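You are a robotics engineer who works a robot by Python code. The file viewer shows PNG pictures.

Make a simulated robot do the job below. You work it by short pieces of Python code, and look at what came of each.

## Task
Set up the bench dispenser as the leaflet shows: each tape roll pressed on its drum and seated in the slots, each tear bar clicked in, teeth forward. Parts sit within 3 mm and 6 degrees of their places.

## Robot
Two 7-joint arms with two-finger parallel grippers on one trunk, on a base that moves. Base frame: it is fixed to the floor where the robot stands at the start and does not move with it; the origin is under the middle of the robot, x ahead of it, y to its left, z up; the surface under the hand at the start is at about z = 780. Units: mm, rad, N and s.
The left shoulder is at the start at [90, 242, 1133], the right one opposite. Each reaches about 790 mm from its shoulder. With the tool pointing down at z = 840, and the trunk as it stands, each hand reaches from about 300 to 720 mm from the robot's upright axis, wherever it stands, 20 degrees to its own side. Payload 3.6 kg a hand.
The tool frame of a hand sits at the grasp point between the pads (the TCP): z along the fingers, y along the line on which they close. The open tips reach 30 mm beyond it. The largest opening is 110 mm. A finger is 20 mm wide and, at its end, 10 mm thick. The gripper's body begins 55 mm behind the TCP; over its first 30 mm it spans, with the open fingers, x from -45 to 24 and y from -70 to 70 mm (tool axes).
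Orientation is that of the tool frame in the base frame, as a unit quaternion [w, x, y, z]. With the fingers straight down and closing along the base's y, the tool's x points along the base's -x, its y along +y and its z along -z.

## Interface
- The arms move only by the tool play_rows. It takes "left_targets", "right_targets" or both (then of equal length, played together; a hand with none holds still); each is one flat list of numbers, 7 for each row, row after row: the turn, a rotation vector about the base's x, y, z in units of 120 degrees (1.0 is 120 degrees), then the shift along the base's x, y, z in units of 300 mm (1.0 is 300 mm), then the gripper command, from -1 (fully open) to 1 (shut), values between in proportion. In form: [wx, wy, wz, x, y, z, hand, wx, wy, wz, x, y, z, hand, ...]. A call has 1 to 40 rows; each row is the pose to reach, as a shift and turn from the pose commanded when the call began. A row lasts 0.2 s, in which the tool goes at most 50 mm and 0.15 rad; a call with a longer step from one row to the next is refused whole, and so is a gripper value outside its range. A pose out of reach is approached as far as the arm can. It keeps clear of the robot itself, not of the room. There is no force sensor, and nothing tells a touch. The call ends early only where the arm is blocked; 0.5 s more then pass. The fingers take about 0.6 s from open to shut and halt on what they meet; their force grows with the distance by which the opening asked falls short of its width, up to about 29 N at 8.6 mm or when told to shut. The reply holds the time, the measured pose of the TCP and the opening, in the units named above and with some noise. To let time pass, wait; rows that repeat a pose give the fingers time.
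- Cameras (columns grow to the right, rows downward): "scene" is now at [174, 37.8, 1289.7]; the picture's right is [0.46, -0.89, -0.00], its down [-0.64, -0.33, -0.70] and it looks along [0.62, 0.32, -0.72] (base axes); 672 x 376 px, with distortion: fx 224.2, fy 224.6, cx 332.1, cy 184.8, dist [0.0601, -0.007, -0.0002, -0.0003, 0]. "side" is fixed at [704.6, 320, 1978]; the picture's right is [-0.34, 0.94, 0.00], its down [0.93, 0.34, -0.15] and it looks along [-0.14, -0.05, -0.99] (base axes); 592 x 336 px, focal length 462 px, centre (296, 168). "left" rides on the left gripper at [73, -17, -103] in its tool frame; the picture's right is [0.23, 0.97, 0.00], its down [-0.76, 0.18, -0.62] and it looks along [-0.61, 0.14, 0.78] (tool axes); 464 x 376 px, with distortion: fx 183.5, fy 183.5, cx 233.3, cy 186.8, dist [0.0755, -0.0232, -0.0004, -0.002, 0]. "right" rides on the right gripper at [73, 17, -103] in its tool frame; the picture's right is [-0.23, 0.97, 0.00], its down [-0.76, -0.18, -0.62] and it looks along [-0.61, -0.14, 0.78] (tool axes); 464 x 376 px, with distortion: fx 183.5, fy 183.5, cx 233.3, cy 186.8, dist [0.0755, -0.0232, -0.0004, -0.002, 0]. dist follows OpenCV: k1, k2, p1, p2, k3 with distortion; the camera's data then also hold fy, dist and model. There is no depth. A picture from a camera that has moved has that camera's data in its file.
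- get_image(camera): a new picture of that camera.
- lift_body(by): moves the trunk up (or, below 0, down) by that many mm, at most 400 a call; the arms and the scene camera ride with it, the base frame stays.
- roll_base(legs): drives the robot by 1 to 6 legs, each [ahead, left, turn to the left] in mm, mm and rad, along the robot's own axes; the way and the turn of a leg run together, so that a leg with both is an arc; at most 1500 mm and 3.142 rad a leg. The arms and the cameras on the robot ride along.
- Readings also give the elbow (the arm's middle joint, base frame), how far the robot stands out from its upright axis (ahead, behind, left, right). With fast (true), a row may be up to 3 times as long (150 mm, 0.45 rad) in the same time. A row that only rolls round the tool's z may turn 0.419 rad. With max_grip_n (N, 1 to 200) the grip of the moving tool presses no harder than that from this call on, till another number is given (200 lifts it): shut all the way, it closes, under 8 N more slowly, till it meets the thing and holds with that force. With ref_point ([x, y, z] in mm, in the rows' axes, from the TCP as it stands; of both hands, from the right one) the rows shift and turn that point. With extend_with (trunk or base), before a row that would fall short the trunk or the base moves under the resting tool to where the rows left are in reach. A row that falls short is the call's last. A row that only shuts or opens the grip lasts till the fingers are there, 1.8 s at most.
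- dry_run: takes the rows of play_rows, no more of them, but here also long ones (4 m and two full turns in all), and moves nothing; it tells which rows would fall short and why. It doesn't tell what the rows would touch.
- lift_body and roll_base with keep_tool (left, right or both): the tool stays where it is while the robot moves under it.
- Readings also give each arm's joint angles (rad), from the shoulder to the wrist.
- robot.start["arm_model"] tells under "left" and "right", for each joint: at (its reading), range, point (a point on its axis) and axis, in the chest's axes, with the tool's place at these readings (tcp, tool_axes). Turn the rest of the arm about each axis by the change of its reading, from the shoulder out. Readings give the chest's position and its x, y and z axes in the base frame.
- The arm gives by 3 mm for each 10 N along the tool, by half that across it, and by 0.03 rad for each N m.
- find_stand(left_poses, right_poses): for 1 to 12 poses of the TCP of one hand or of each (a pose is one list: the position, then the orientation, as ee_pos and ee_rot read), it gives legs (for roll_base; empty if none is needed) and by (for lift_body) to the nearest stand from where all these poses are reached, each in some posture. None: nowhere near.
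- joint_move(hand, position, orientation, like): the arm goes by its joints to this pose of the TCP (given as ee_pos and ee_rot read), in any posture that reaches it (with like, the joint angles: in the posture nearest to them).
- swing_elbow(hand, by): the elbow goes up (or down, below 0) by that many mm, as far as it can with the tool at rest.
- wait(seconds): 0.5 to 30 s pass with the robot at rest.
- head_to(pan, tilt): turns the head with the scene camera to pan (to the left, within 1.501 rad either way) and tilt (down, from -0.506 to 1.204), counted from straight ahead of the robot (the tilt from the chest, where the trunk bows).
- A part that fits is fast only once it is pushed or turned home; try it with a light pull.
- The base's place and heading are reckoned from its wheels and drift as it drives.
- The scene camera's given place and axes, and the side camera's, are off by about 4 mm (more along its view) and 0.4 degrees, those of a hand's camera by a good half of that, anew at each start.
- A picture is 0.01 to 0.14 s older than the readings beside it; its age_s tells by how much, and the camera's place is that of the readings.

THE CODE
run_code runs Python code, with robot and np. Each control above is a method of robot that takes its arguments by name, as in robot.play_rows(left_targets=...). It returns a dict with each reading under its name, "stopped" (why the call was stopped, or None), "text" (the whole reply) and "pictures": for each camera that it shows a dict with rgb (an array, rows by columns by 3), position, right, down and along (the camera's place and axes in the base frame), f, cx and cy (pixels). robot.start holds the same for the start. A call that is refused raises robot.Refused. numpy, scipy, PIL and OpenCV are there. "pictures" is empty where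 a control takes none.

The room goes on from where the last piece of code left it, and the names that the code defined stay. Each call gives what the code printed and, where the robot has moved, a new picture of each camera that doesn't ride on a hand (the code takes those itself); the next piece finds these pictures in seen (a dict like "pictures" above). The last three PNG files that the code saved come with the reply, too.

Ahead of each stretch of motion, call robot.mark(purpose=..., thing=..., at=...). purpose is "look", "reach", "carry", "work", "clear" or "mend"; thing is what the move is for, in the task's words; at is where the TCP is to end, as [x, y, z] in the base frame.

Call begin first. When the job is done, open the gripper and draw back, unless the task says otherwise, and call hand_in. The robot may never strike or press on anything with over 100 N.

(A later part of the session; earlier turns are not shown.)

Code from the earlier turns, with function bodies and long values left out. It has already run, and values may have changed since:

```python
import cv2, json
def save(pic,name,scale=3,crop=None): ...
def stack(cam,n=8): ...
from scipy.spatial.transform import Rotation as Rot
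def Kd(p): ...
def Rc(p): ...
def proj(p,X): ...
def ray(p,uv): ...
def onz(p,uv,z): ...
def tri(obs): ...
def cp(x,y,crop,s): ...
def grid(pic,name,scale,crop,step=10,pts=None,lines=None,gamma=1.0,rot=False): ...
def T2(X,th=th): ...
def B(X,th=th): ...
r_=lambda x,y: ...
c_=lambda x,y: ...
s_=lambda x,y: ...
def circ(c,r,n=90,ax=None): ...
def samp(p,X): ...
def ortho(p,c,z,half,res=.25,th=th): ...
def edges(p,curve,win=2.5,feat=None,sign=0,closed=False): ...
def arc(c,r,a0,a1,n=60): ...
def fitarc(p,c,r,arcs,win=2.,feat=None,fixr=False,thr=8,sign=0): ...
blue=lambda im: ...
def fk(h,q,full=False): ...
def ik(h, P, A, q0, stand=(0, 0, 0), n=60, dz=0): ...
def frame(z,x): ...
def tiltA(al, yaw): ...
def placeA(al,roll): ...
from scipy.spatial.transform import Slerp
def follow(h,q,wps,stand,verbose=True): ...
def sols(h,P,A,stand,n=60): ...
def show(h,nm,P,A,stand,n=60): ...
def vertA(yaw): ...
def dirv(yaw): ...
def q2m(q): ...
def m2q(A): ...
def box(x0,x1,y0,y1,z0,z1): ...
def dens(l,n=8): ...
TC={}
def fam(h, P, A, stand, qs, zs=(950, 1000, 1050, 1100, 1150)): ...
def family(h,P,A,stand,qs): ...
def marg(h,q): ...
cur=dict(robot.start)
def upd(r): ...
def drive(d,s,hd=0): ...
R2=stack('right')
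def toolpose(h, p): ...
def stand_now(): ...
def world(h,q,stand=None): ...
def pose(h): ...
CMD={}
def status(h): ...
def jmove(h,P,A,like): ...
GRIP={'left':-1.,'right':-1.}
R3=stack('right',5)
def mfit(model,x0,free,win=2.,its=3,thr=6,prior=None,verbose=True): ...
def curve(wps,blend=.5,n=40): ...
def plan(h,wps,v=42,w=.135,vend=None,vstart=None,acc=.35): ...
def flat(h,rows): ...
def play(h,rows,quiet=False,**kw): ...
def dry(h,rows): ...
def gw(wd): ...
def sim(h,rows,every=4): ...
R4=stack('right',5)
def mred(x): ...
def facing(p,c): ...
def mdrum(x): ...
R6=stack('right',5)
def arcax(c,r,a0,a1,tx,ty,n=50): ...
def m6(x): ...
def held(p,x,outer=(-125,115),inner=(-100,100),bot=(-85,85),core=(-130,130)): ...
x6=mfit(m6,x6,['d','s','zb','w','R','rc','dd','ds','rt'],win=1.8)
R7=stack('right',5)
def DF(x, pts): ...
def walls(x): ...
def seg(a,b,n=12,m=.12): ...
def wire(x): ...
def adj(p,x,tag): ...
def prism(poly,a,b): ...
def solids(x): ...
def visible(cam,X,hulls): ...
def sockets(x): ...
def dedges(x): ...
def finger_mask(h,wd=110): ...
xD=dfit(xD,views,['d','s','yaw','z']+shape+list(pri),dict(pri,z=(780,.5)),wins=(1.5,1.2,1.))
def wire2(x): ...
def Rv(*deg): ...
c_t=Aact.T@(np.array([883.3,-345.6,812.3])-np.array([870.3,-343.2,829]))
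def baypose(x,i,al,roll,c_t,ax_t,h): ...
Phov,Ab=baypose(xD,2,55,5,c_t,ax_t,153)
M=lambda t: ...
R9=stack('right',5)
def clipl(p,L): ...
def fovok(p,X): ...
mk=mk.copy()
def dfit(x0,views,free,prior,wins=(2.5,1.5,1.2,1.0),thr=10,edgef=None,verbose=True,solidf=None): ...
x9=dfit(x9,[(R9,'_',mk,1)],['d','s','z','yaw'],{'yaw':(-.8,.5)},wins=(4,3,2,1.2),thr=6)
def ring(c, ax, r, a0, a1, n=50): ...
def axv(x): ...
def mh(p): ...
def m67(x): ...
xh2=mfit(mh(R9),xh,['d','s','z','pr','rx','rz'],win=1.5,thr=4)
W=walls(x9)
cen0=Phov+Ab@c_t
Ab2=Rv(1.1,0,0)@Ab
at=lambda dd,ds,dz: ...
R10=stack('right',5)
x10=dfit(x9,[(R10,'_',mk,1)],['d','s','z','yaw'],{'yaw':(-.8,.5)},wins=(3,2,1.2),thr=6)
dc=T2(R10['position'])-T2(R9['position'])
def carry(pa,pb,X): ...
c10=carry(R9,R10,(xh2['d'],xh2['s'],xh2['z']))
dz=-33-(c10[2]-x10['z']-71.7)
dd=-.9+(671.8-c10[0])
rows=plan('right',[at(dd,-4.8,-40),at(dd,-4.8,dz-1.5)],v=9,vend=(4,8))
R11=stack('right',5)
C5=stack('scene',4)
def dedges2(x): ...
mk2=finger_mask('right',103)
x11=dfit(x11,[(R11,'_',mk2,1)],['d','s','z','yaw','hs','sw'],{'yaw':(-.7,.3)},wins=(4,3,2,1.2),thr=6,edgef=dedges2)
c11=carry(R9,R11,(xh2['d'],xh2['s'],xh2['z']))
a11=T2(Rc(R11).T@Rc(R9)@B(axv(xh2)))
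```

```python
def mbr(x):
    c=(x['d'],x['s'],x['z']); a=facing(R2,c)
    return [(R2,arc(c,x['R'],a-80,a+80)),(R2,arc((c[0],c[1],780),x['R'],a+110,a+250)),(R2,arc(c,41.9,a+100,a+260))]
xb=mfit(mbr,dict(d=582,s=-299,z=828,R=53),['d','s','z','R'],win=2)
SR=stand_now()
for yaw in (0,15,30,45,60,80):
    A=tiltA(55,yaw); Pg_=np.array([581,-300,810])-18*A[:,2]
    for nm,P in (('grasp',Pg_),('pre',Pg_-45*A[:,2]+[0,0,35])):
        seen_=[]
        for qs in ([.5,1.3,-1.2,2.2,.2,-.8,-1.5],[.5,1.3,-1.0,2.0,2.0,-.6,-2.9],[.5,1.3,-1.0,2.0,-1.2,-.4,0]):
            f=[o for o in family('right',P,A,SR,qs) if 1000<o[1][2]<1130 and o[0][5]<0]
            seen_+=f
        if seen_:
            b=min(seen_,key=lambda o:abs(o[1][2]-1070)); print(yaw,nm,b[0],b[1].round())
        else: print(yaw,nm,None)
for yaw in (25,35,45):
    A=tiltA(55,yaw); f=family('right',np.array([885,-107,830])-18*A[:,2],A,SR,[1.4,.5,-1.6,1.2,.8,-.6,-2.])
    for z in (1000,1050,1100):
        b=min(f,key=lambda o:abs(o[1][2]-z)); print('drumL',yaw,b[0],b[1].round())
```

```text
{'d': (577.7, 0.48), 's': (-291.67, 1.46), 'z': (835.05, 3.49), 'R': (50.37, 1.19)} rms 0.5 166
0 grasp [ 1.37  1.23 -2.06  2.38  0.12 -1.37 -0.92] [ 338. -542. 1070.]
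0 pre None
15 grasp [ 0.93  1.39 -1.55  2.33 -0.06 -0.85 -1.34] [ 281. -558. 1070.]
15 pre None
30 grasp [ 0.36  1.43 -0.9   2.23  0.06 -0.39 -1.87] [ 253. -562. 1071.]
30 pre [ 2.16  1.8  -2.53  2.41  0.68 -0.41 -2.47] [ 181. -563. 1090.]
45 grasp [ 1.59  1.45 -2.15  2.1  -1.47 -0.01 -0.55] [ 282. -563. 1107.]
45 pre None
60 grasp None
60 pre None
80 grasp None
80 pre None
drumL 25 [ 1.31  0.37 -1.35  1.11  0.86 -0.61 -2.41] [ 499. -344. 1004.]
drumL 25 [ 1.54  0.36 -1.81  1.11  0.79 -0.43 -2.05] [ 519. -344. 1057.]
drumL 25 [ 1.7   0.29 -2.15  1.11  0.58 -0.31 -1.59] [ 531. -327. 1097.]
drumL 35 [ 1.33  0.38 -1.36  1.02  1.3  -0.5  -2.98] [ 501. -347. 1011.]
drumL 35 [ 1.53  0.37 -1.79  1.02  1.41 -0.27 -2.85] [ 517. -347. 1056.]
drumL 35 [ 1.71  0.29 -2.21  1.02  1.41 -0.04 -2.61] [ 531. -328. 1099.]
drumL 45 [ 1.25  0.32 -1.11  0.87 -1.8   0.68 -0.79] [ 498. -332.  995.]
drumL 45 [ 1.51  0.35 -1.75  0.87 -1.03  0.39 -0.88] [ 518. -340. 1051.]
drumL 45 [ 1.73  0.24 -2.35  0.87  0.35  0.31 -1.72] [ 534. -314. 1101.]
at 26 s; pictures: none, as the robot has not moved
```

```python
for uv in [(84,220),(86,150),(44,136),(40,196),(90,168)]: print(uv,T2(onz(R3,uv,781)))
print('leaflet edge',tri([(R3,(0,163)),(R3,(0,163.01))])[0] if 0 else [T2(onz(R3,(0,163),z)) for z in (840,860,880)])
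Pc,Ac=CMD['right']
Abr=tiltA(55,22); cb=np.array([581.5,-298.5,811]); Pgb=cb-18*Abr[:,2]
Ppb=Pgb+[-8,-3,62]
sl=Slerp([0,1],Rot.from_matrix([Ac,Abr])); M=lambda t:sl(t).as_matrix()
rows0=[(Pc,Ac,-1.)]
GRIP['right']=-1.
rows=plan('right',[(Pc-45*Ac[:,2]+[0,0,12],Ac,-1,20),((640,-130,960),M(.45),-1),(Ppb+[30,25,35],M(.93),-1),(Ppb,Abr,-1)],v=45,w=.14,vstart=(15,20))
GRIP['right']=1.
dry('right',rows); sim('right',rows,2)
```

```text
(84, 220) [763.04 -36.09 781.  ]
(86, 150) [888.79 -42.71 781.  ]
(44, 136) [950.58  41.72 781.  ]
(40, 196) [829.55  43.92 781.  ]
(90, 168) [850.72 -48.8  781.  ]
leaflet edge [array([862.62,  32.02, 840.  ]), array([841.31,  -2.53, 860.  ]), array([820.  , -37.08, 880.  ])]
21 rows: every row is in reach
1 [674.  94. 893.] 0.0 [ 1.52  0.1  -1.47  1.22  2.03 -1.22 -0.2 ] [ 532. -262. 1059.]
3 [670.  45. 922.] 0.0 [ 1.6   0.24 -1.48  1.42  2.03 -1.31 -0.23] [ 533. -305. 1083.]
5 [660.  -9. 934.] 0.0 [ 1.65  0.38 -1.5   1.62  1.97 -1.39 -0.32] [ 525. -349. 1100.]
7 [651. -62. 944.] 0.0 [ 1.69  0.53 -1.51  1.81  1.89 -1.46 -0.44] [ 509. -392. 1113.]
9 [ 641. -111.  949.] 0.0 [ 1.7   0.67 -1.52  1.99  1.78 -1.51 -0.58] [ 487. -431. 1118.]
11 [ 630. -155.  948.] 0.0 [ 1.68  0.83 -1.52  2.16  1.62 -1.52 -0.76] [ 457. -469. 1114.]
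13 [ 618. -195.  942.] 0.0 [ 1.61  0.99 -1.52  2.3   1.41 -1.47 -0.99] [ 418. -503. 1105.]
15 [ 606. -232.  932.] 0.0 [ 1.52  1.17 -1.53  2.41  1.14 -1.31 -1.27] [ 368. -534. 1098.]
17 [ 591. -269.  918.] 0.0 [ 1.41  1.37 -1.57  2.47  0.79 -1.03 -1.56] [ 308. -557. 1101.]
19 [ 568. -301.  892.] 0.0 [ 1.27  1.54 -1.65  2.46  0.33 -0.72 -1.68] [ 258. -567. 1112.]
20 [ 560. -307.  883.] 0.0 [ 1.23  1.56 -1.68  2.45  0.18 -0.65 -1.65] [ 249. -568. 1115.]
at 26 s; pictures: scene, side
```

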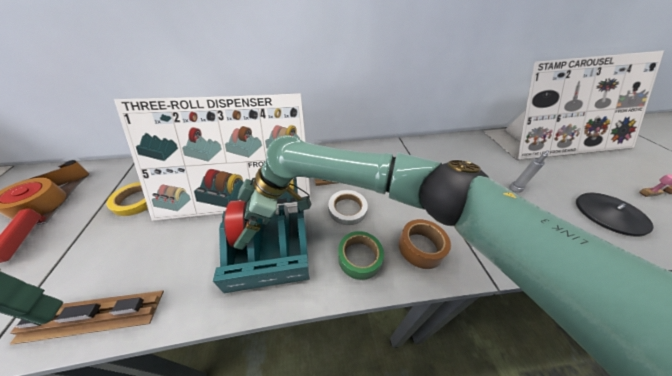

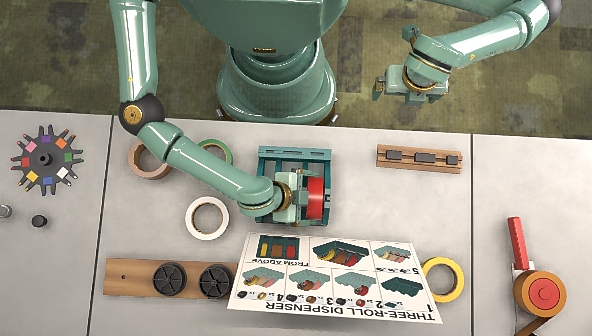

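```python
robot.mark(purpose='clear',thing='red tape roll',at=B(Pc-45*Ac[:,2]+[0,0,12]).tolist())
play('right',[(Pc+[0,0,1],Ac,-1.)])
Ppb=Pgb+[-8,-3,52]
rows=plan('right',[(Pc-45*Ac[:,2]+[0,0,12],Ac,-1,20),((655,-140,950),M(.47),-1),(Ppb+[38,15,25],M(.93),-1),(Ppb,Abr,-1)],v=45,w=.14,vstart=(15,20))
robot.mark(purpose='reach',thing='brown tape roll',at=B(Pgb).tolist())
play('right',rows)
R12=stack('right',5); print(toolpose('right',R12))
def mb(p):
    def m(x):
        c=(x['d'],x['s'],x['z']); b=(x['d'],x['s'],x['zb']); y=22
        return [(p,arc(c,x['R'],y-100,y+100)),(p,arc(c,41.98,y-100,y+100)),(p,arc(c,38.1,y-90,y+90)),(p,arc(b,38.1,y-60,y+60))]
    return m
xb=dict(d=581.5,s=-298.5,z=829,zb=783,R=53.2)
grid(R12,'r.png',4,(60,0,400,260),step=20,gamma=.7,lines=[m[1] for m in mb(R12)(xb)])
```

```text
t=26.9 right P=[675.01 107.53 865.1 ] w=110.4 q=[ 1.47  0.05 -1.49  1.15  2.   -1.18 -0.25] elbow=[ 527. -248. 1044.] chest z 1137.1
   err pos [ 2.23 -1.   -1.1 ] rot(deg) [-0.18  0.04  0.04]
t=31.5 right P=[ 557.96 -306.77  873.1 ] w=110.4 q=[ 1.18  1.56 -1.66  2.43  0.13 -0.65 -1.61] elbow=[ 248. -568. 1113.] chest z 1136.7
   err pos [-1.87  0.25 -0.22] rot(deg) [-0.07  0.07  0.02]
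(array([  72.79,   18.38, -102.33]), [[-0.2265, 0.974, 0.0013], [-0.7605, -0.176, -0.6251], [-0.6086, -0.1425, 0.7806]])
at 32 s; pictures: scene, side, r.png
```

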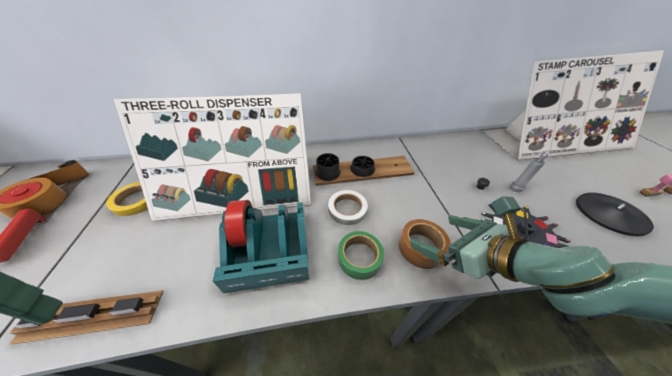

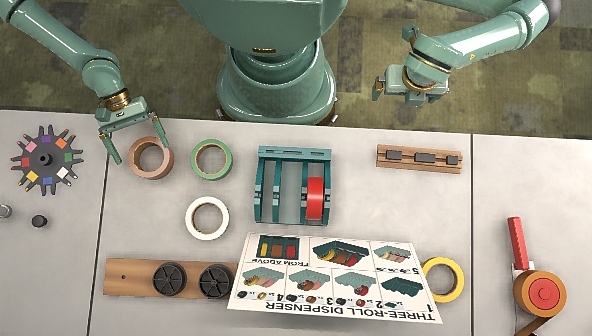

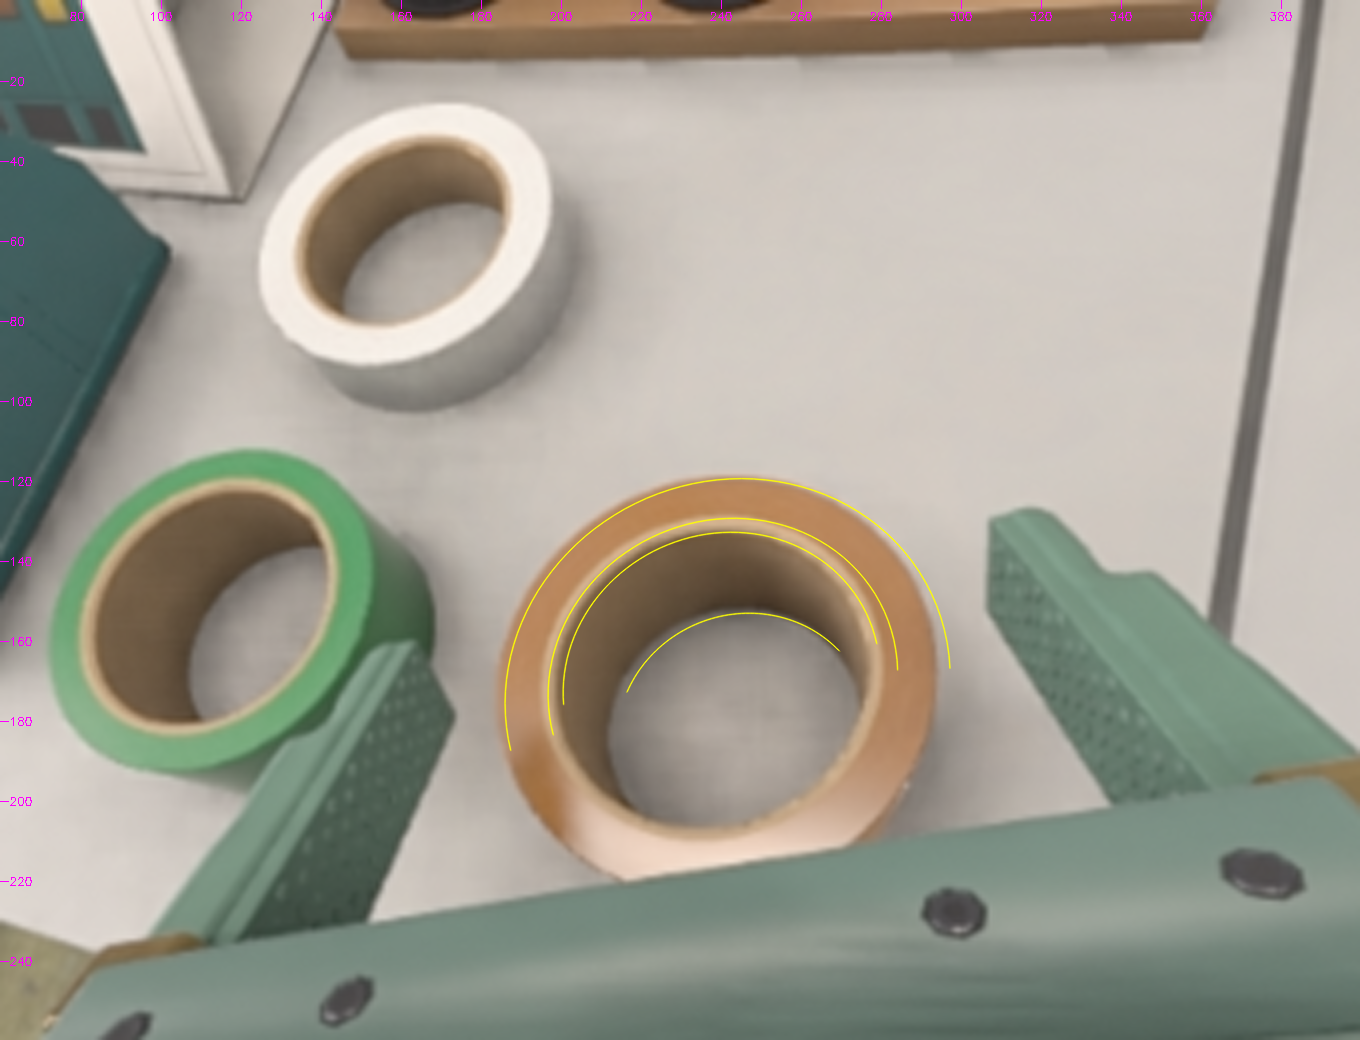

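```python
xb=mfit(mb(R12),dict(xb,d=581,s=-296),['d','s','z','zb','R'],win=2,its=4)
def intool(h,p,X): # table point measured in picture p -> tool frame by nominal mount
    c=Rc(p)@(B(X)-p['position']); return TC[h]['position']+Rc(TC[h]).T@c
print('red contact-level centre in tool, held',intool('right',R6,(x6['d'],x6['s'],x6['zb']+22)),' before closing',intool('right',R4,(759.06,-306.16,783+22)))
ct=intool('right',R12,(xb['d'],xb['s'],xb['z']-17)); print(ct)
Pc,Ac=CMD['right']; cb=Pc+Ac@ct; print(cb)
grid(R12,'r.png',7,(170,105,310,230),step=20,gamma=.7,lines=[m[1] for m in mb(R12)(xb)])
```

```text
{'d': (582.96, 0.15), 's': (-295.23, 0.09), 'z': (826.92, 0.24), 'zb': (781.41, 0.34), 'R': (53.6, 0.07)} rms 0.16 240
red contact-level centre in tool, held [-1.7   0.53 17.03]  before closing [-0.63 -0.11 16.14]
[-35.24  -2.7   58.47]
[ 584.48 -294.15  810.93]
at 32 s; pictures: r.png
```

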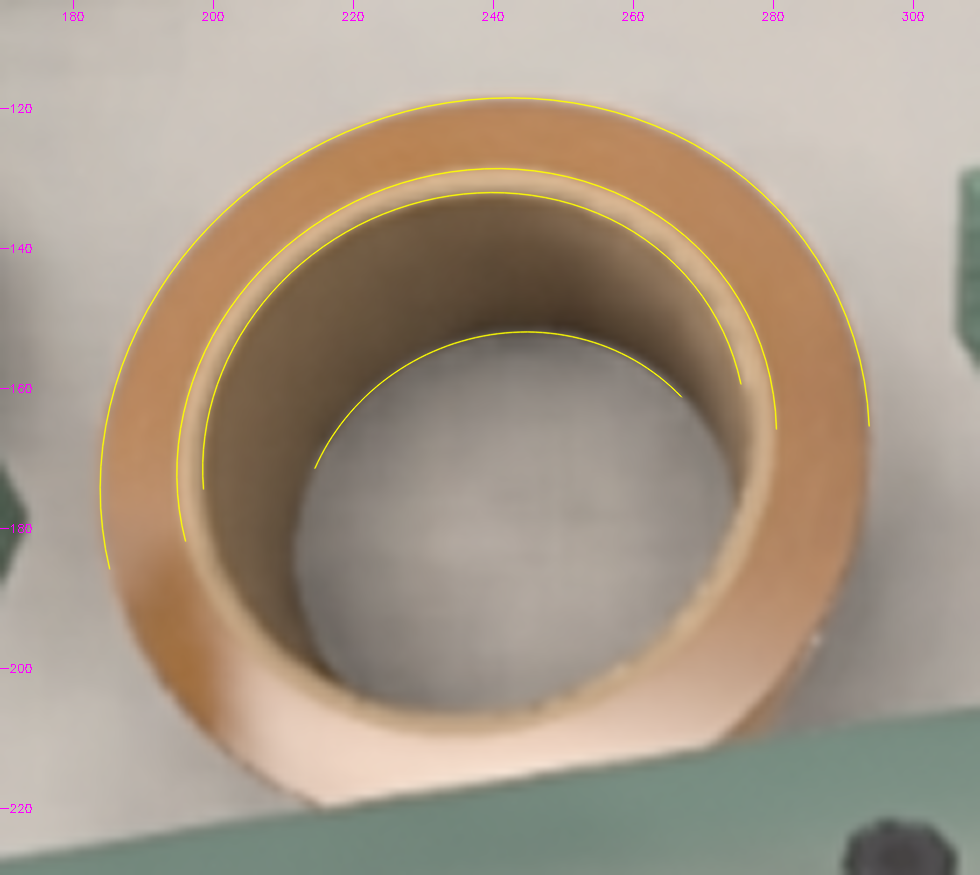

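```python
cb=np.array([584.5,-294.15,807.5])-.2*Abr[:,1]; Pgb=cb-17.5*Abr[:,2]; fw=dirv(22)
rows=plan('right',[(Pgb-30*fw+[0,0,14],Abr,-1,22),(Pgb,Abr,-1)],v=18,vend=(9,25))
dry('right',rows); sim('right',rows,2)
robot.mark(purpose='reach',thing='brown tape roll',at=B(Pgb).tolist())
play('right',rows)
R13=stack('right',4)
xb2=mfit(mb(R13),xb,['d','s','z','zb','R'],win=3,its=4); print(intool('right',R13,(xb2['d'],xb2['s'],xb2['z']-20)))
grid(R13,'r.png',4,(60,0,400,260),step=20,gamma=.7,lines=[m[1] for m in mb(R13)(xb2)])
```

```text
8 rows: every row is in reach
1 [ 554. -308.  859.] 0.0 [ 1.14  1.54 -1.68  2.41  0.01 -0.65 -1.53] [ 254. -567. 1107.]
3 [ 549. -308.  833.] 0.0 [ 1.09  1.49 -1.72  2.36 -0.15 -0.65 -1.41] [ 262. -565. 1097.]
5 [ 561. -304.  823.] 0.0 [ 1.09  1.44 -1.72  2.31 -0.15 -0.66 -1.4 ] [ 275. -562. 1086.]
7 [ 571. -299.  818.] 0.0 [ 1.1   1.4  -1.71  2.28 -0.12 -0.67 -1.41] [ 286. -559. 1079.]
t=33.5 right P=[ 571.09 -298.13  817.7 ] w=110.4 q=[ 1.09  1.4  -1.69  2.28 -0.1  -0.67 -1.43] elbow=[ 284. -557. 1078.] chest z 1136.7
   err pos [-0.05  1.2   0.16] rot(deg) [0.02 0.17 0.09]
{'d': (583.08, 0.11), 's': (-294.98, 0.07), 'z': (829.12, 0.14), 'zb': (783.46, 0.23), 'R': (53.74, 0.06)} rms 0.19 240
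[-0.99  0.69 15.11]
at 33 s; pictures: scene, side, r.png
```

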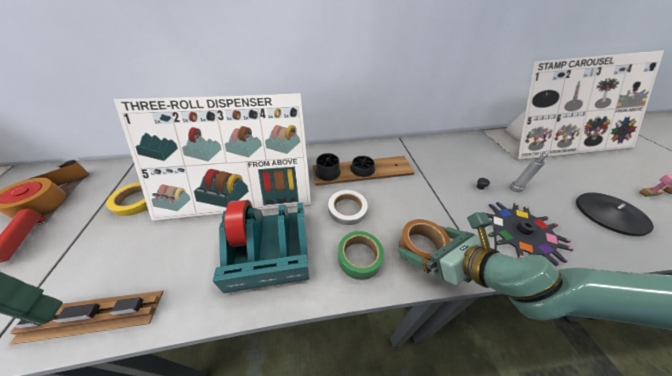

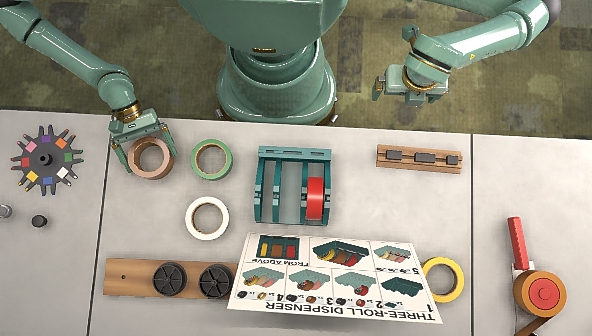

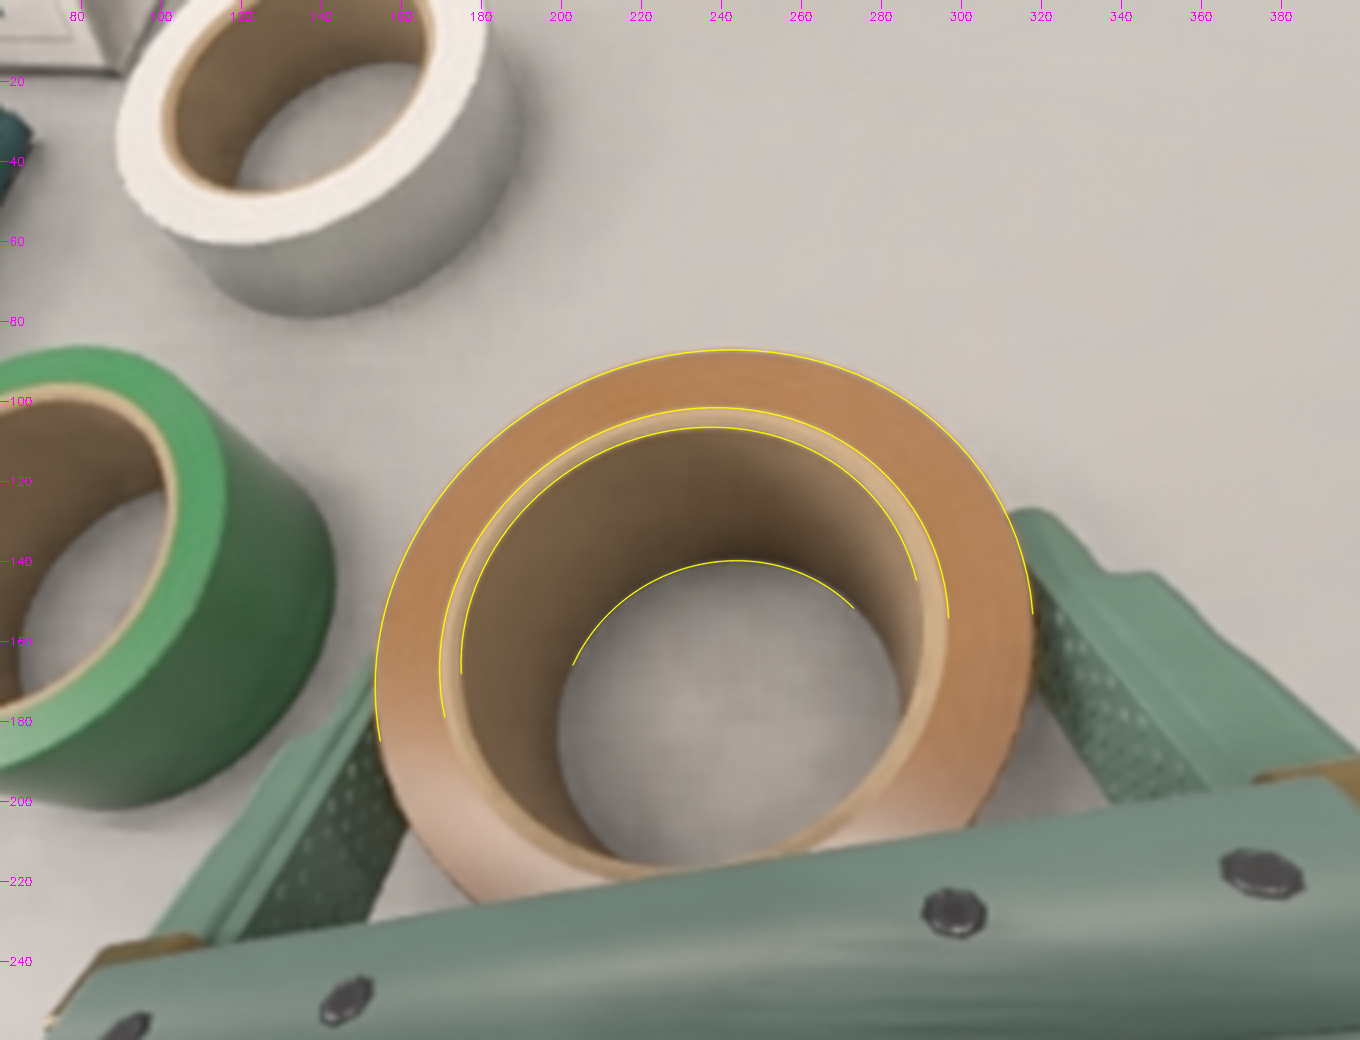

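```python
play('right',[(Pgb,Abr,1.0)])
assert cur['right_gripper_width']>98
cbt=np.array([-1.3,.6,15.6])
Adl=tiltA(55,25); Ph=np.array([885.2,-107.6,0])-Adl@cbt; Ph[2]=Pgb[2]+74
rows=plan('right',[(Pgb+[25,10,55],Abr,1,30),(Ph+[-70,-45,14],Adl,1),(Ph,Adl,1)],v=42)
dry('right',rows); sim('right',rows,2)
```

```text
t=34.4 right P=[ 570.96 -298.52  818.2 ] w=105.4 q=[ 1.09  1.41 -1.69  2.28 -0.11 -0.67 -1.43] elbow=[ 286. -559. 1080.] chest z 1136.7
   err pos [-0.17  0.82  0.66] rot(deg) [0.02 0.17 0.09]
12 rows: every row is in reach
1 [ 589. -292.  854.] 0.0 [ 1.2   1.41 -1.67  2.33  0.14 -0.69 -1.58] [ 289. -560. 1089.]
3 [ 648. -256.  881.] 0.0 [ 1.35  1.23 -1.64  2.23  0.45 -0.79 -1.73] [ 345. -541. 1078.]
5 [ 714. -215.  891.] 0.0 [ 1.45  1.   -1.63  2.02  0.62 -0.81 -1.8 ] [ 407. -505. 1071.]
7 [ 780. -173.  899.] 0.0 [ 1.53  0.78 -1.65  1.75  0.74 -0.75 -1.9 ] [ 461. -457. 1074.]
9 [ 844. -132.  898.] 0.0 [ 1.58  0.54 -1.69  1.41  0.86 -0.64 -2.04] [ 503. -395. 1078.]
11 [ 874. -112.  892.] 0.0 [ 1.6   0.41 -1.73  1.2   0.95 -0.55 -2.15] [ 519. -357. 1078.]
at 34 s; pictures: scene, side
```

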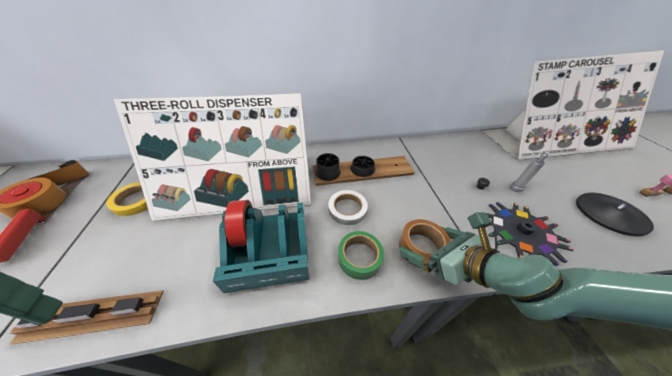

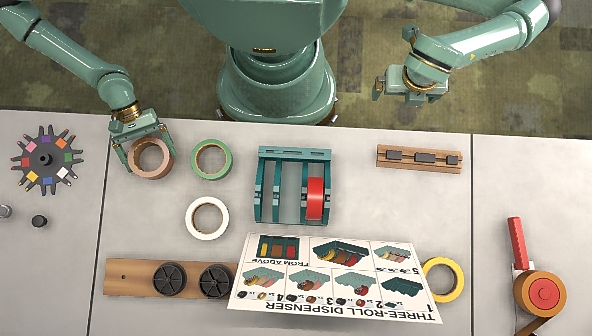

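```python
robot.mark(purpose='carry',thing='brown tape roll onto its drum',at=B(Ph-[0,0,60]).tolist())
play('right',rows)
R14=stack('right',5)
c=carry(R13,R14,(xb2['d'],xb2['s'],xb2['zb'])); print(c)
def m14(x): return held(R14,x,outer=(-110,110),core=(-110,110))+[(R14,arc((x['dd'],x['ds'],x['dz']),x['rt'],25-100,25+100))]
x14=dict(d=c[0],s=c[1],zb=c[2],w=45.6,R=53.7,ri=38.1,rc=41.98,tx=0,ty=0,yaw=25,dd=885,ds=-107.6,dz=844.5,rt=36.4)
x14=mfit(m14,x14,['d','s','zb','w','dd','ds'],win=2,its=4)
x14b=mfit(m14,x14,['d','s','zb','w','dd','ds','dz','tx','ty'],win=1.5)
grid(R14,'r.png',6,(130,70,350,240),step=20,gamma=.6,lines=[m[1] for m in m14(x14)])
```

```text
t=37.6 right P=[ 876.37 -111.3   890.2 ] w=105.4 q=[ 1.64  0.4  -1.8   1.19  0.96 -0.52 -2.12] elbow=[ 518. -353. 1084.] chest z 1135.5
   err pos [ 2.33  0.84 -1.34] rot(deg) [-0.01 -0.    0.11]
[ 887.24 -107.52  853.95]
{'d': (886.84, 0.11), 's': (-107.64, 0.08), 'zb': (853.74, 0.24), 'w': (45.4, 0.18), 'dd': (883.39, 0.12), 'ds': (-108.66, 0.12)} rms 0.24 256
{'d': (886.88, 0.12), 's': (-107.61, 0.1), 'zb': (853.61, 0.33), 'w': (45.52, 0.28), 'dd': (882.91, 0.4), 'ds': (-108.99, 0.27), 'dz': (845.5, 0.77), 'tx': (0.09, 0.2), 'ty': (-0.13, 0.26)} rms 0.24 256
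at 38 s; pictures: scene, side, r.png
```

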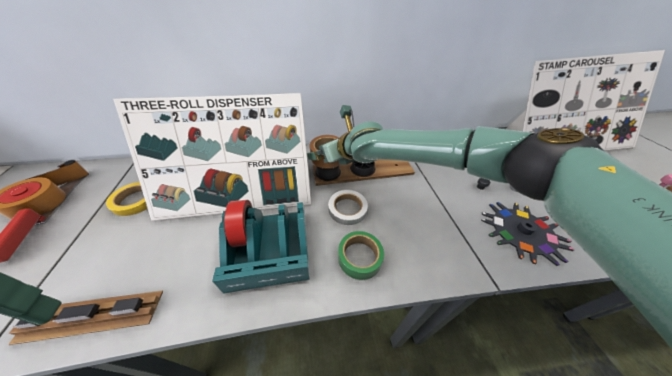

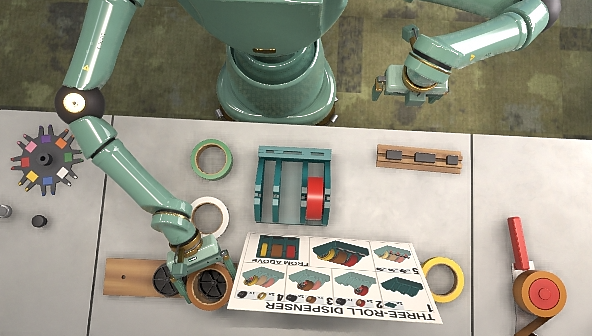

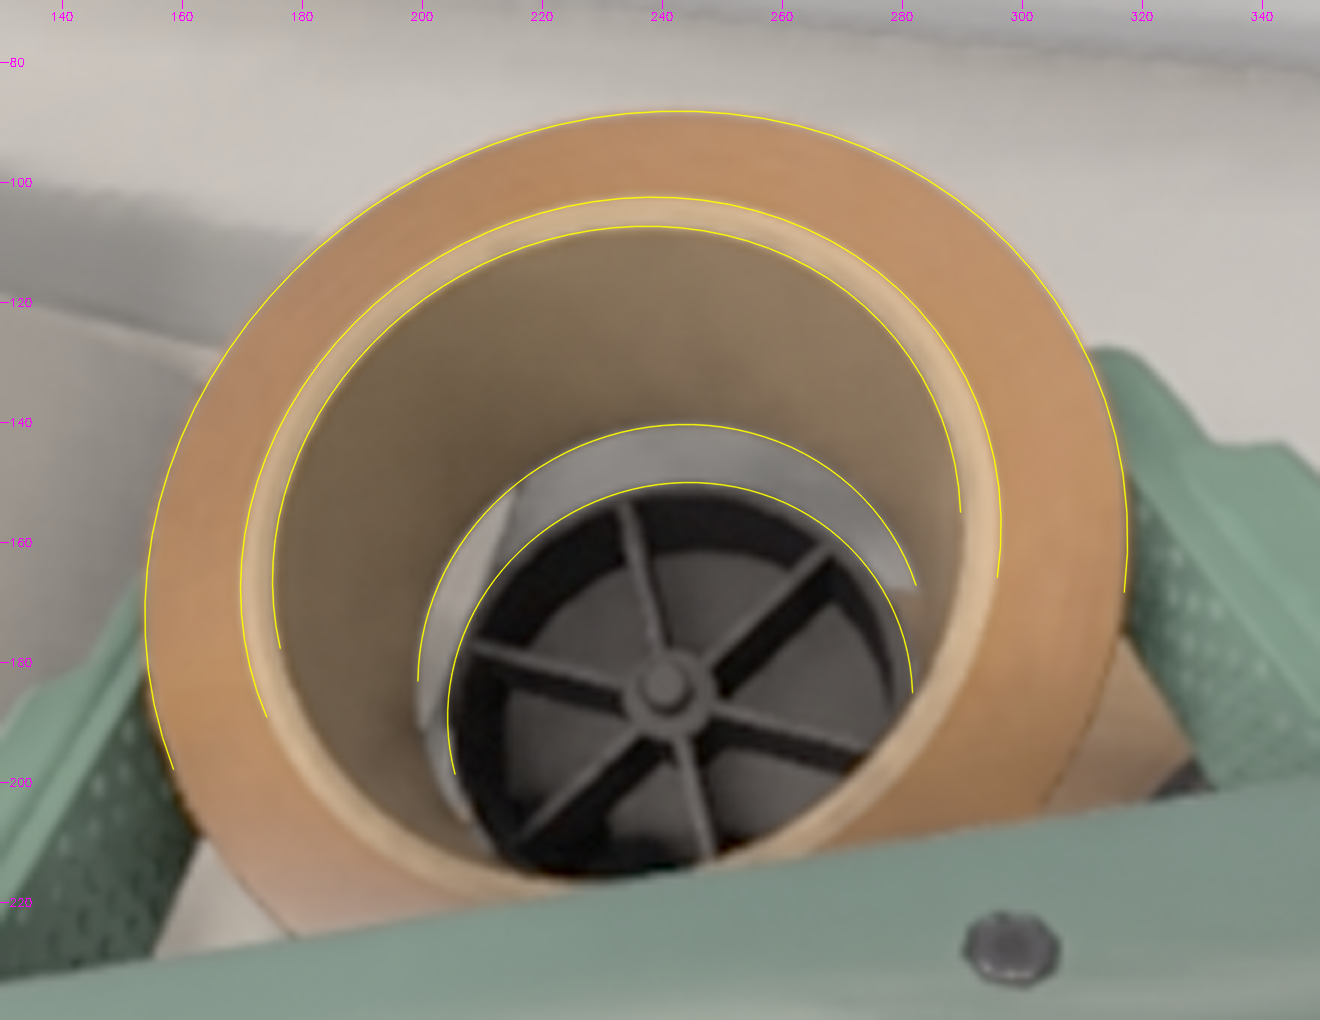

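```python
sh=np.array([-3.5,-1.1,0]); Pp=Ph+sh+[0,0,-64]
rows=[(Ph+sh*.7+[0,0,-1],Adl,1),(Ph+sh+[0,0,-3],Adl,1)]+[(Ph+sh+[0,0,-z],Adl,1) for z in (7,12,18,26,35,44,52,58,62,64)]
robot.mark(purpose='work',thing='brown tape roll pressed on its drum',at=B(Pp).tolist())
play('right',rows)
R15=stack('right',5); print(T2(R15['position'])-T2(R14['position']))
c=carry(R14,R15,(x14['d'],x14['s'],x14['zb']+x14['w'])); print('roll top',c)
def m15(p): return lambda x:[(p,arc((x['d'],x['s'],x['z']),34.1,-180,180,90)),(p,arc((x['d2'],x['s2'],x['z2']),53.7,25-110,25+110)),(p,arc((x['d2'],x['s2'],x['z2']),41.98,25-110,25+110))]
x15=mfit(m15(R15),dict(d=c[0],s=c[1],z=c[2]+3,d2=c[0],s2=c[1],z2=c[2]),['d','s','z','d2','s2','z2'],win=2)
grid(R15,'r.png',6,(130,70,350,240),step=20,gamma=.6,lines=[m[1] for m in m15(R15)(x15)])
```

```text
t=40.2 right P=[ 869.98 -113.26  832.9 ] w=105.4 q=[ 1.51  0.37 -1.77  1.1   0.78 -0.43 -2.07] elbow=[ 516. -346. 1048.] chest z 1136.1
   err pos [-0.56 -0.01  5.36] rot(deg) [ 0.09  0.06 -0.12]
[ -6.23  -2.43 -55.9 ]
roll top [ 880.66 -110.13  843.23]
{'d': (880.27, 0.05), 's': (-110.54, 0.04), 'z': (846.5, 0.08), 'd2': (880.79, 0.08), 's2': (-110.04, 0.05), 'z2': (843.14, 0.08)} rms 0.17 206
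at 40 s; pictures: scene, side, r.png
```

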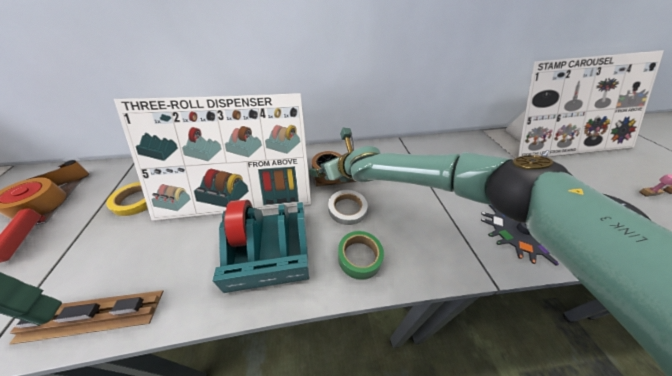

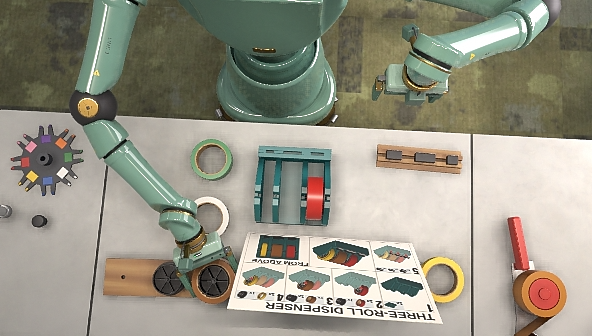

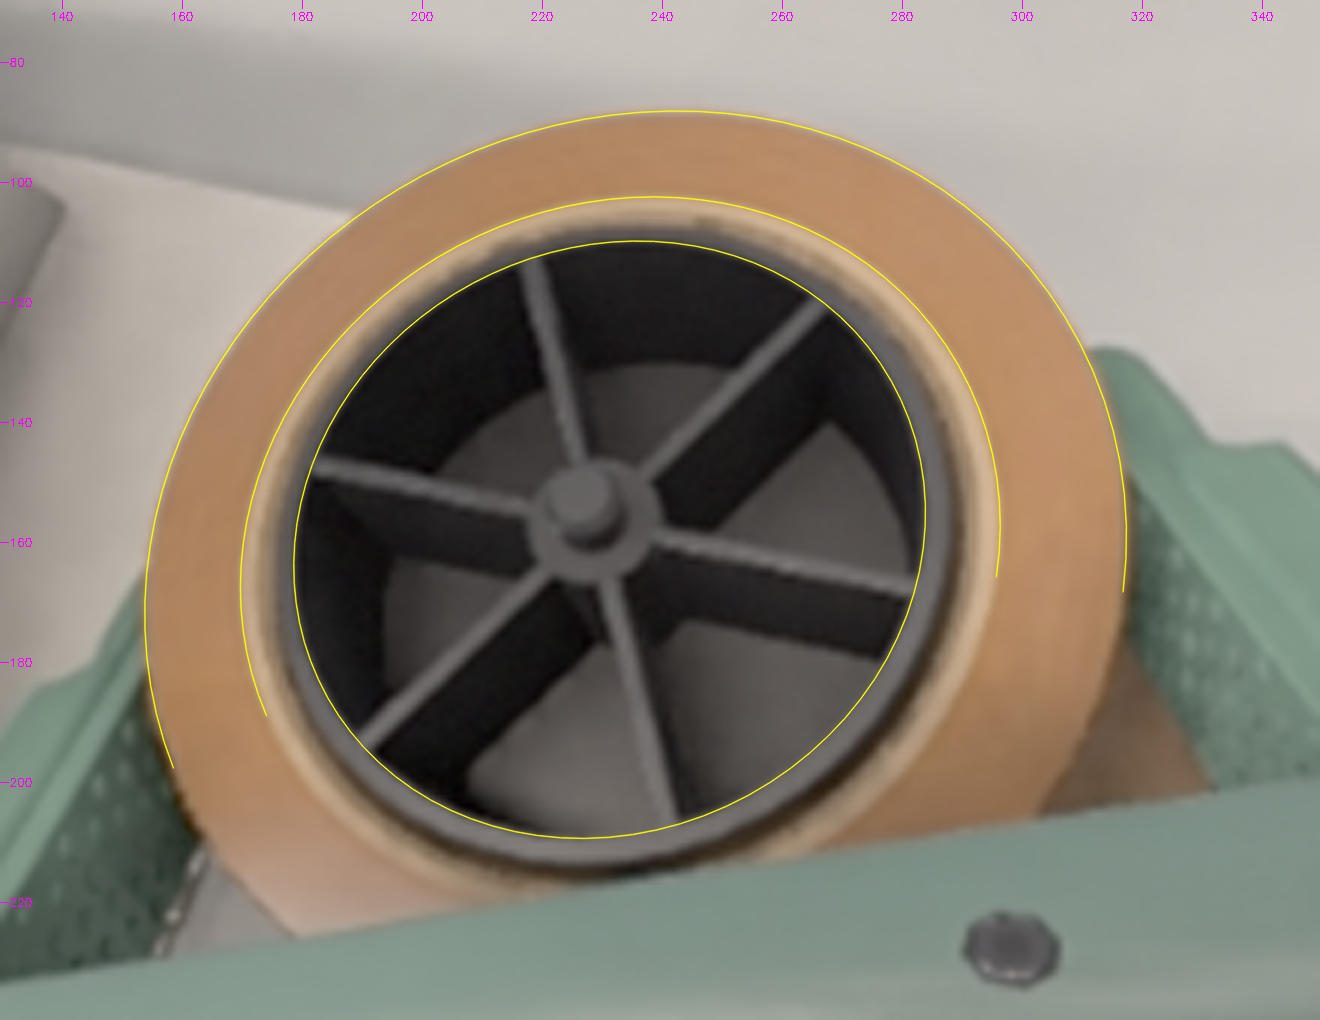

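```python
Pl=Pp+[0,0,32]
robot.mark(purpose='carry',thing='brown tape roll with drum to the middle slots',at=B((672,48,868)).tolist())
play('right',plan('right',[(Pl,Adl,1)],v=14))
R16=stack('right',5)
c=carry(R15,R16,(x15['d2'],x15['s2'],x15['z2']))
x16=mfit(m15(R16),dict(d=c[0],s=c[1],z=c[2]+3,d2=c[0],s2=c[1],z2=c[2]),['d','s','z','d2','s2','z2'],win=2)
grid(R16,'r.png',4,(130,70,350,240),step=20,gamma=.6)
rim_t=intool('right',R16,(x16['d'],x16['s'],x16['z'])); ax_t=Rc(TC['right']).T@Rc(R15)@np.array([0,0,1.]); print(rim_t,ax_t)
c_t=rim_t-ax_t*26.2
xN=dict(xD,d=671.3,s=-21.5,z=781.5,yaw=-.75,hs=68.3)
Phov,Ab=baypose(xN,1,55,5,c_t,ax_t,154); print(Phov)
sl=Slerp([0,1],Rot.from_matrix([Adl,Ab])); M=lambda t:sl(t).as_matrix()
rows=plan('right',[((800,-150,925),M(.08),1),((690,-90,975),M(.65),1),(Phov+[0,-12,22],M(.97),1),(Phov,Ab,1)],v=40,w=.135)
dry('right',rows); sim('right',rows,1)
```

```text
t=41.7 right P=[ 871.51 -114.06  857.9 ] w=105.4 q=[ 1.57  0.39 -1.78  1.16  0.85 -0.48 -2.08] elbow=[ 515. -350. 1066.] chest z 1135.6
   err pos [ 0.97 -0.81 -1.64] rot(deg) [-0.13  0.15  0.04]
{'d': (882.18, 0.05), 's': (-110.98, 0.04), 'z': (872.03, 0.08), 'd2': (882.64, 0.08), 's2': (-110.52, 0.05), 'z2': (868.7, 0.08)} rms 0.17 208
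[17.15  0.72  1.38] [ 0.82  0.   -0.57]
[672.72  50.96 946.37]
21 rows: every row is in reach
0 [ 861. -118.  869.] 0.0 [ 1.57  0.44 -1.76  1.25  0.85 -0.54 -2.02] [ 515. -365. 1071.]
1 [ 841. -128.  887.] 0.0 [ 1.6   0.51 -1.74  1.4   0.88 -0.65 -1.94] [ 507. -388. 1081.]
2 [ 816. -138.  909.] 0.0 [ 1.64  0.59 -1.72  1.55  0.97 -0.8  -1.82] [ 498. -410. 1095.]
3 [ 798. -138.  921.] 0.0 [ 1.68  0.62 -1.7   1.63  1.08 -0.93 -1.69] [ 496. -416. 1105.]
4 [ 783. -136.  930.] 0.0 [ 1.71  0.62 -1.69  1.67  1.19 -1.03 -1.57] [ 496. -416. 1113.]
5 [ 770. -132.  937.] 0.0 [ 1.73  0.61 -1.68  1.7   1.3  -1.11 -1.45] [ 497. -415. 1121.]
6 [ 759. -127.  943.] 0.0 [ 1.76  0.6  -1.67  1.71  1.4  -1.18 -1.34] [ 499. -412. 1128.]
7 [ 748. -121.  949.] 0.0 [ 1.78  0.59 -1.67  1.72  1.51 -1.24 -1.23] [ 501. -409. 1135.]
8 [ 737. -116.  953.] 0.0 [ 1.81  0.58 -1.67  1.71  1.61 -1.28 -1.12] [ 503. -405. 1141.]
9 [ 727. -109.  958.] 0.0 [ 1.82  0.56 -1.67  1.71  1.7  -1.32 -1.02] [ 505. -401. 1146.]
10 [ 718. -101.  962.] 0.0 [ 1.84  0.54 -1.66  1.69  1.79 -1.34 -0.92] [ 507. -396. 1151.]
11 [709. -91. 965.] 0.0 [ 1.85  0.53 -1.66  1.68  1.88 -1.35 -0.83] [ 509. -391. 1155.]
12 [701. -80. 968.] 0.0 [ 1.86  0.51 -1.66  1.66  1.96 -1.36 -0.74] [ 512. -385. 1158.]
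13 [694. -67. 970.] 0.0 [ 1.87  0.48 -1.66  1.63  2.03 -1.35 -0.65] [ 515. -378. 1159.]
14 [687. -52. 972.] 0.0 [ 1.87  0.45 -1.66  1.6   2.09 -1.34 -0.56] [ 518. -370. 1159.]
15 [683. -34. 972.] 0.0 [ 1.86  0.42 -1.66  1.57  2.15 -1.32 -0.48] [ 522. -359. 1158.]
16 [680. -12. 971.] 0.0 [ 1.85  0.37 -1.66  1.52  2.19 -1.29 -0.4 ] [ 527. -345. 1154.]
17 [677.  10. 969.] 0.0 [ 1.83  0.32 -1.65  1.47  2.23 -1.25 -0.33] [ 531. -332. 1149.]
18 [674.  31. 965.] 0.0 [ 1.8   0.28 -1.65  1.43  2.26 -1.21 -0.26] [ 534. -319. 1142.]
19 [673.  45. 957.] 0.0 [ 1.78  0.25 -1.65  1.4   2.27 -1.17 -0.22] [ 536. -310. 1134.]
20 [673.  51. 946.] 0.0 [ 1.75  0.24 -1.65  1.39  2.26 -1.14 -0.22] [ 537. -306. 1126.]
at 42 s; pictures: scene, side, r.png
```

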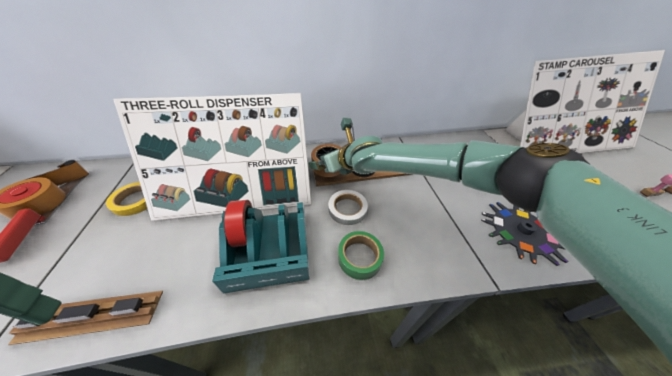

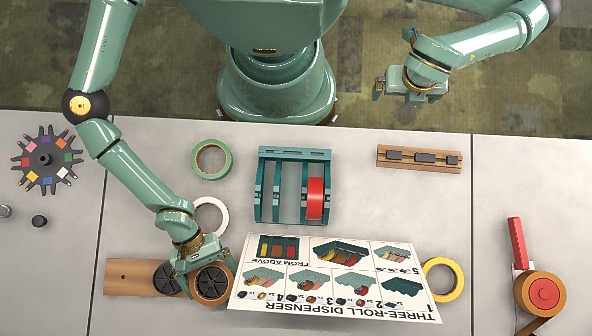

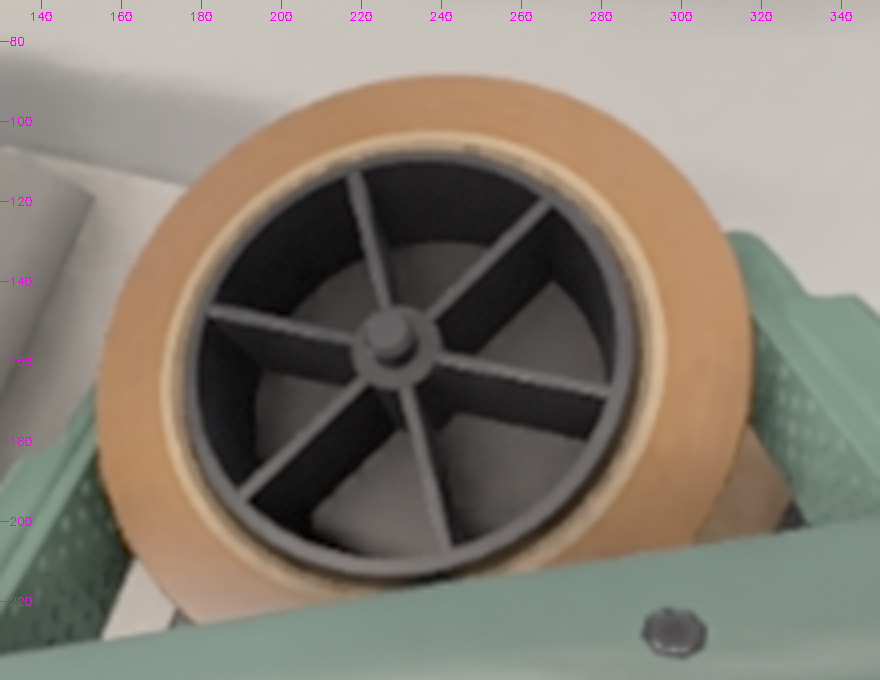

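```python
play('right',rows)
R17=stack('right',5); S5=stack('side',5)
mk=finger_mask('right',105).copy(); cv2.circle(mk,(236,168),86,1,-1)
def solids_r(x):
    W=walls(x); c=(W[2][1]+W[3][0])/2; t=np.linspace(0,2*np.pi,24,endpoint=False)
    return solids(x)+[DF(x,[(52.6*np.cos(a),s,72+52.6*np.sin(a)) for a in t for s in(c-18,c+18.5)])]
x17=dfit(xN,[(R17,'_',mk,1)],['d','s','z','yaw'],{'yaw':(-.75,.3)},wins=(4,3,2,1.2),thr=6,solidf=solids_r,edgef=lambda x:dedges2(dict(x,sw=4.46)))
c=carry(R16,R17,(x16['d2'],x16['s2'],x16['z2'])); a=T2(Rc(R17).T@(Rc(R15)@[0,0,1.])); print(c,a*57.3)
xh=dict(d=c[0],s=c[1],z=c[2],rx=0,rz=-.8,R=53.7,rc=41.98,rr=34.1,pr=3.3)
xh=mfit(mh(R17),xh,['d','s','z','rx','rz'],win=2,thr=4,its=4)
print('bay faces',T2(DF(x17,[(0,W[1][1],72),(0,W[2][0],72)])))
grid(R17,'r.png',4,(60,0,400,240),step=20,gamma=.55,lines=clipl(R17,wire2(x17))+[m[1] for m in mh(R17)(xh)])
ca=np.array([xh['d'],xh['s'],xh['z']])-[x17['d']-xD['d'],x17['s']-xD['s'],x17['z']-xD['z']]
grid(adj(S5,xD,'S'),'s1.png',12,(265,160,335,232),gamma=.7,lines=wire2(xD)+[ring(ca,axv(xh),53.7,-180,180),ring(ca-47*axv(xh),axv(xh),53.7,-180,180)])
```

```text
t=46.4 right P=[672.13  53.47 944.8 ] w=105.4 q=[ 1.75  0.24 -1.66  1.38  2.25 -1.14 -0.22] elbow=[ 533. -306. 1126.] chest z 1138.3
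   err pos [-0.59  2.51 -1.57] rot(deg) [-0.04  0.16  0.19]
{'d': 671.96, 's': -21.42, 'z': 781.96, 'yaw': -0.59} rms 0.43 [207]
[670.52  41.93 933.  ] [ -0.45 -57.3   -0.02]
{'d': (670.45, 0.07), 's': (42.15, 0.13), 'z': (933.44, 0.08), 'rx': (-1.14, 0.19), 'rz': (-0.39, 0.21)} rms 0.3 233
bay faces [[671.62  36.82 853.96]
 [672.18  91.19 853.96]]
at 46 s; pictures: scene, side, r.png, s1.png
```

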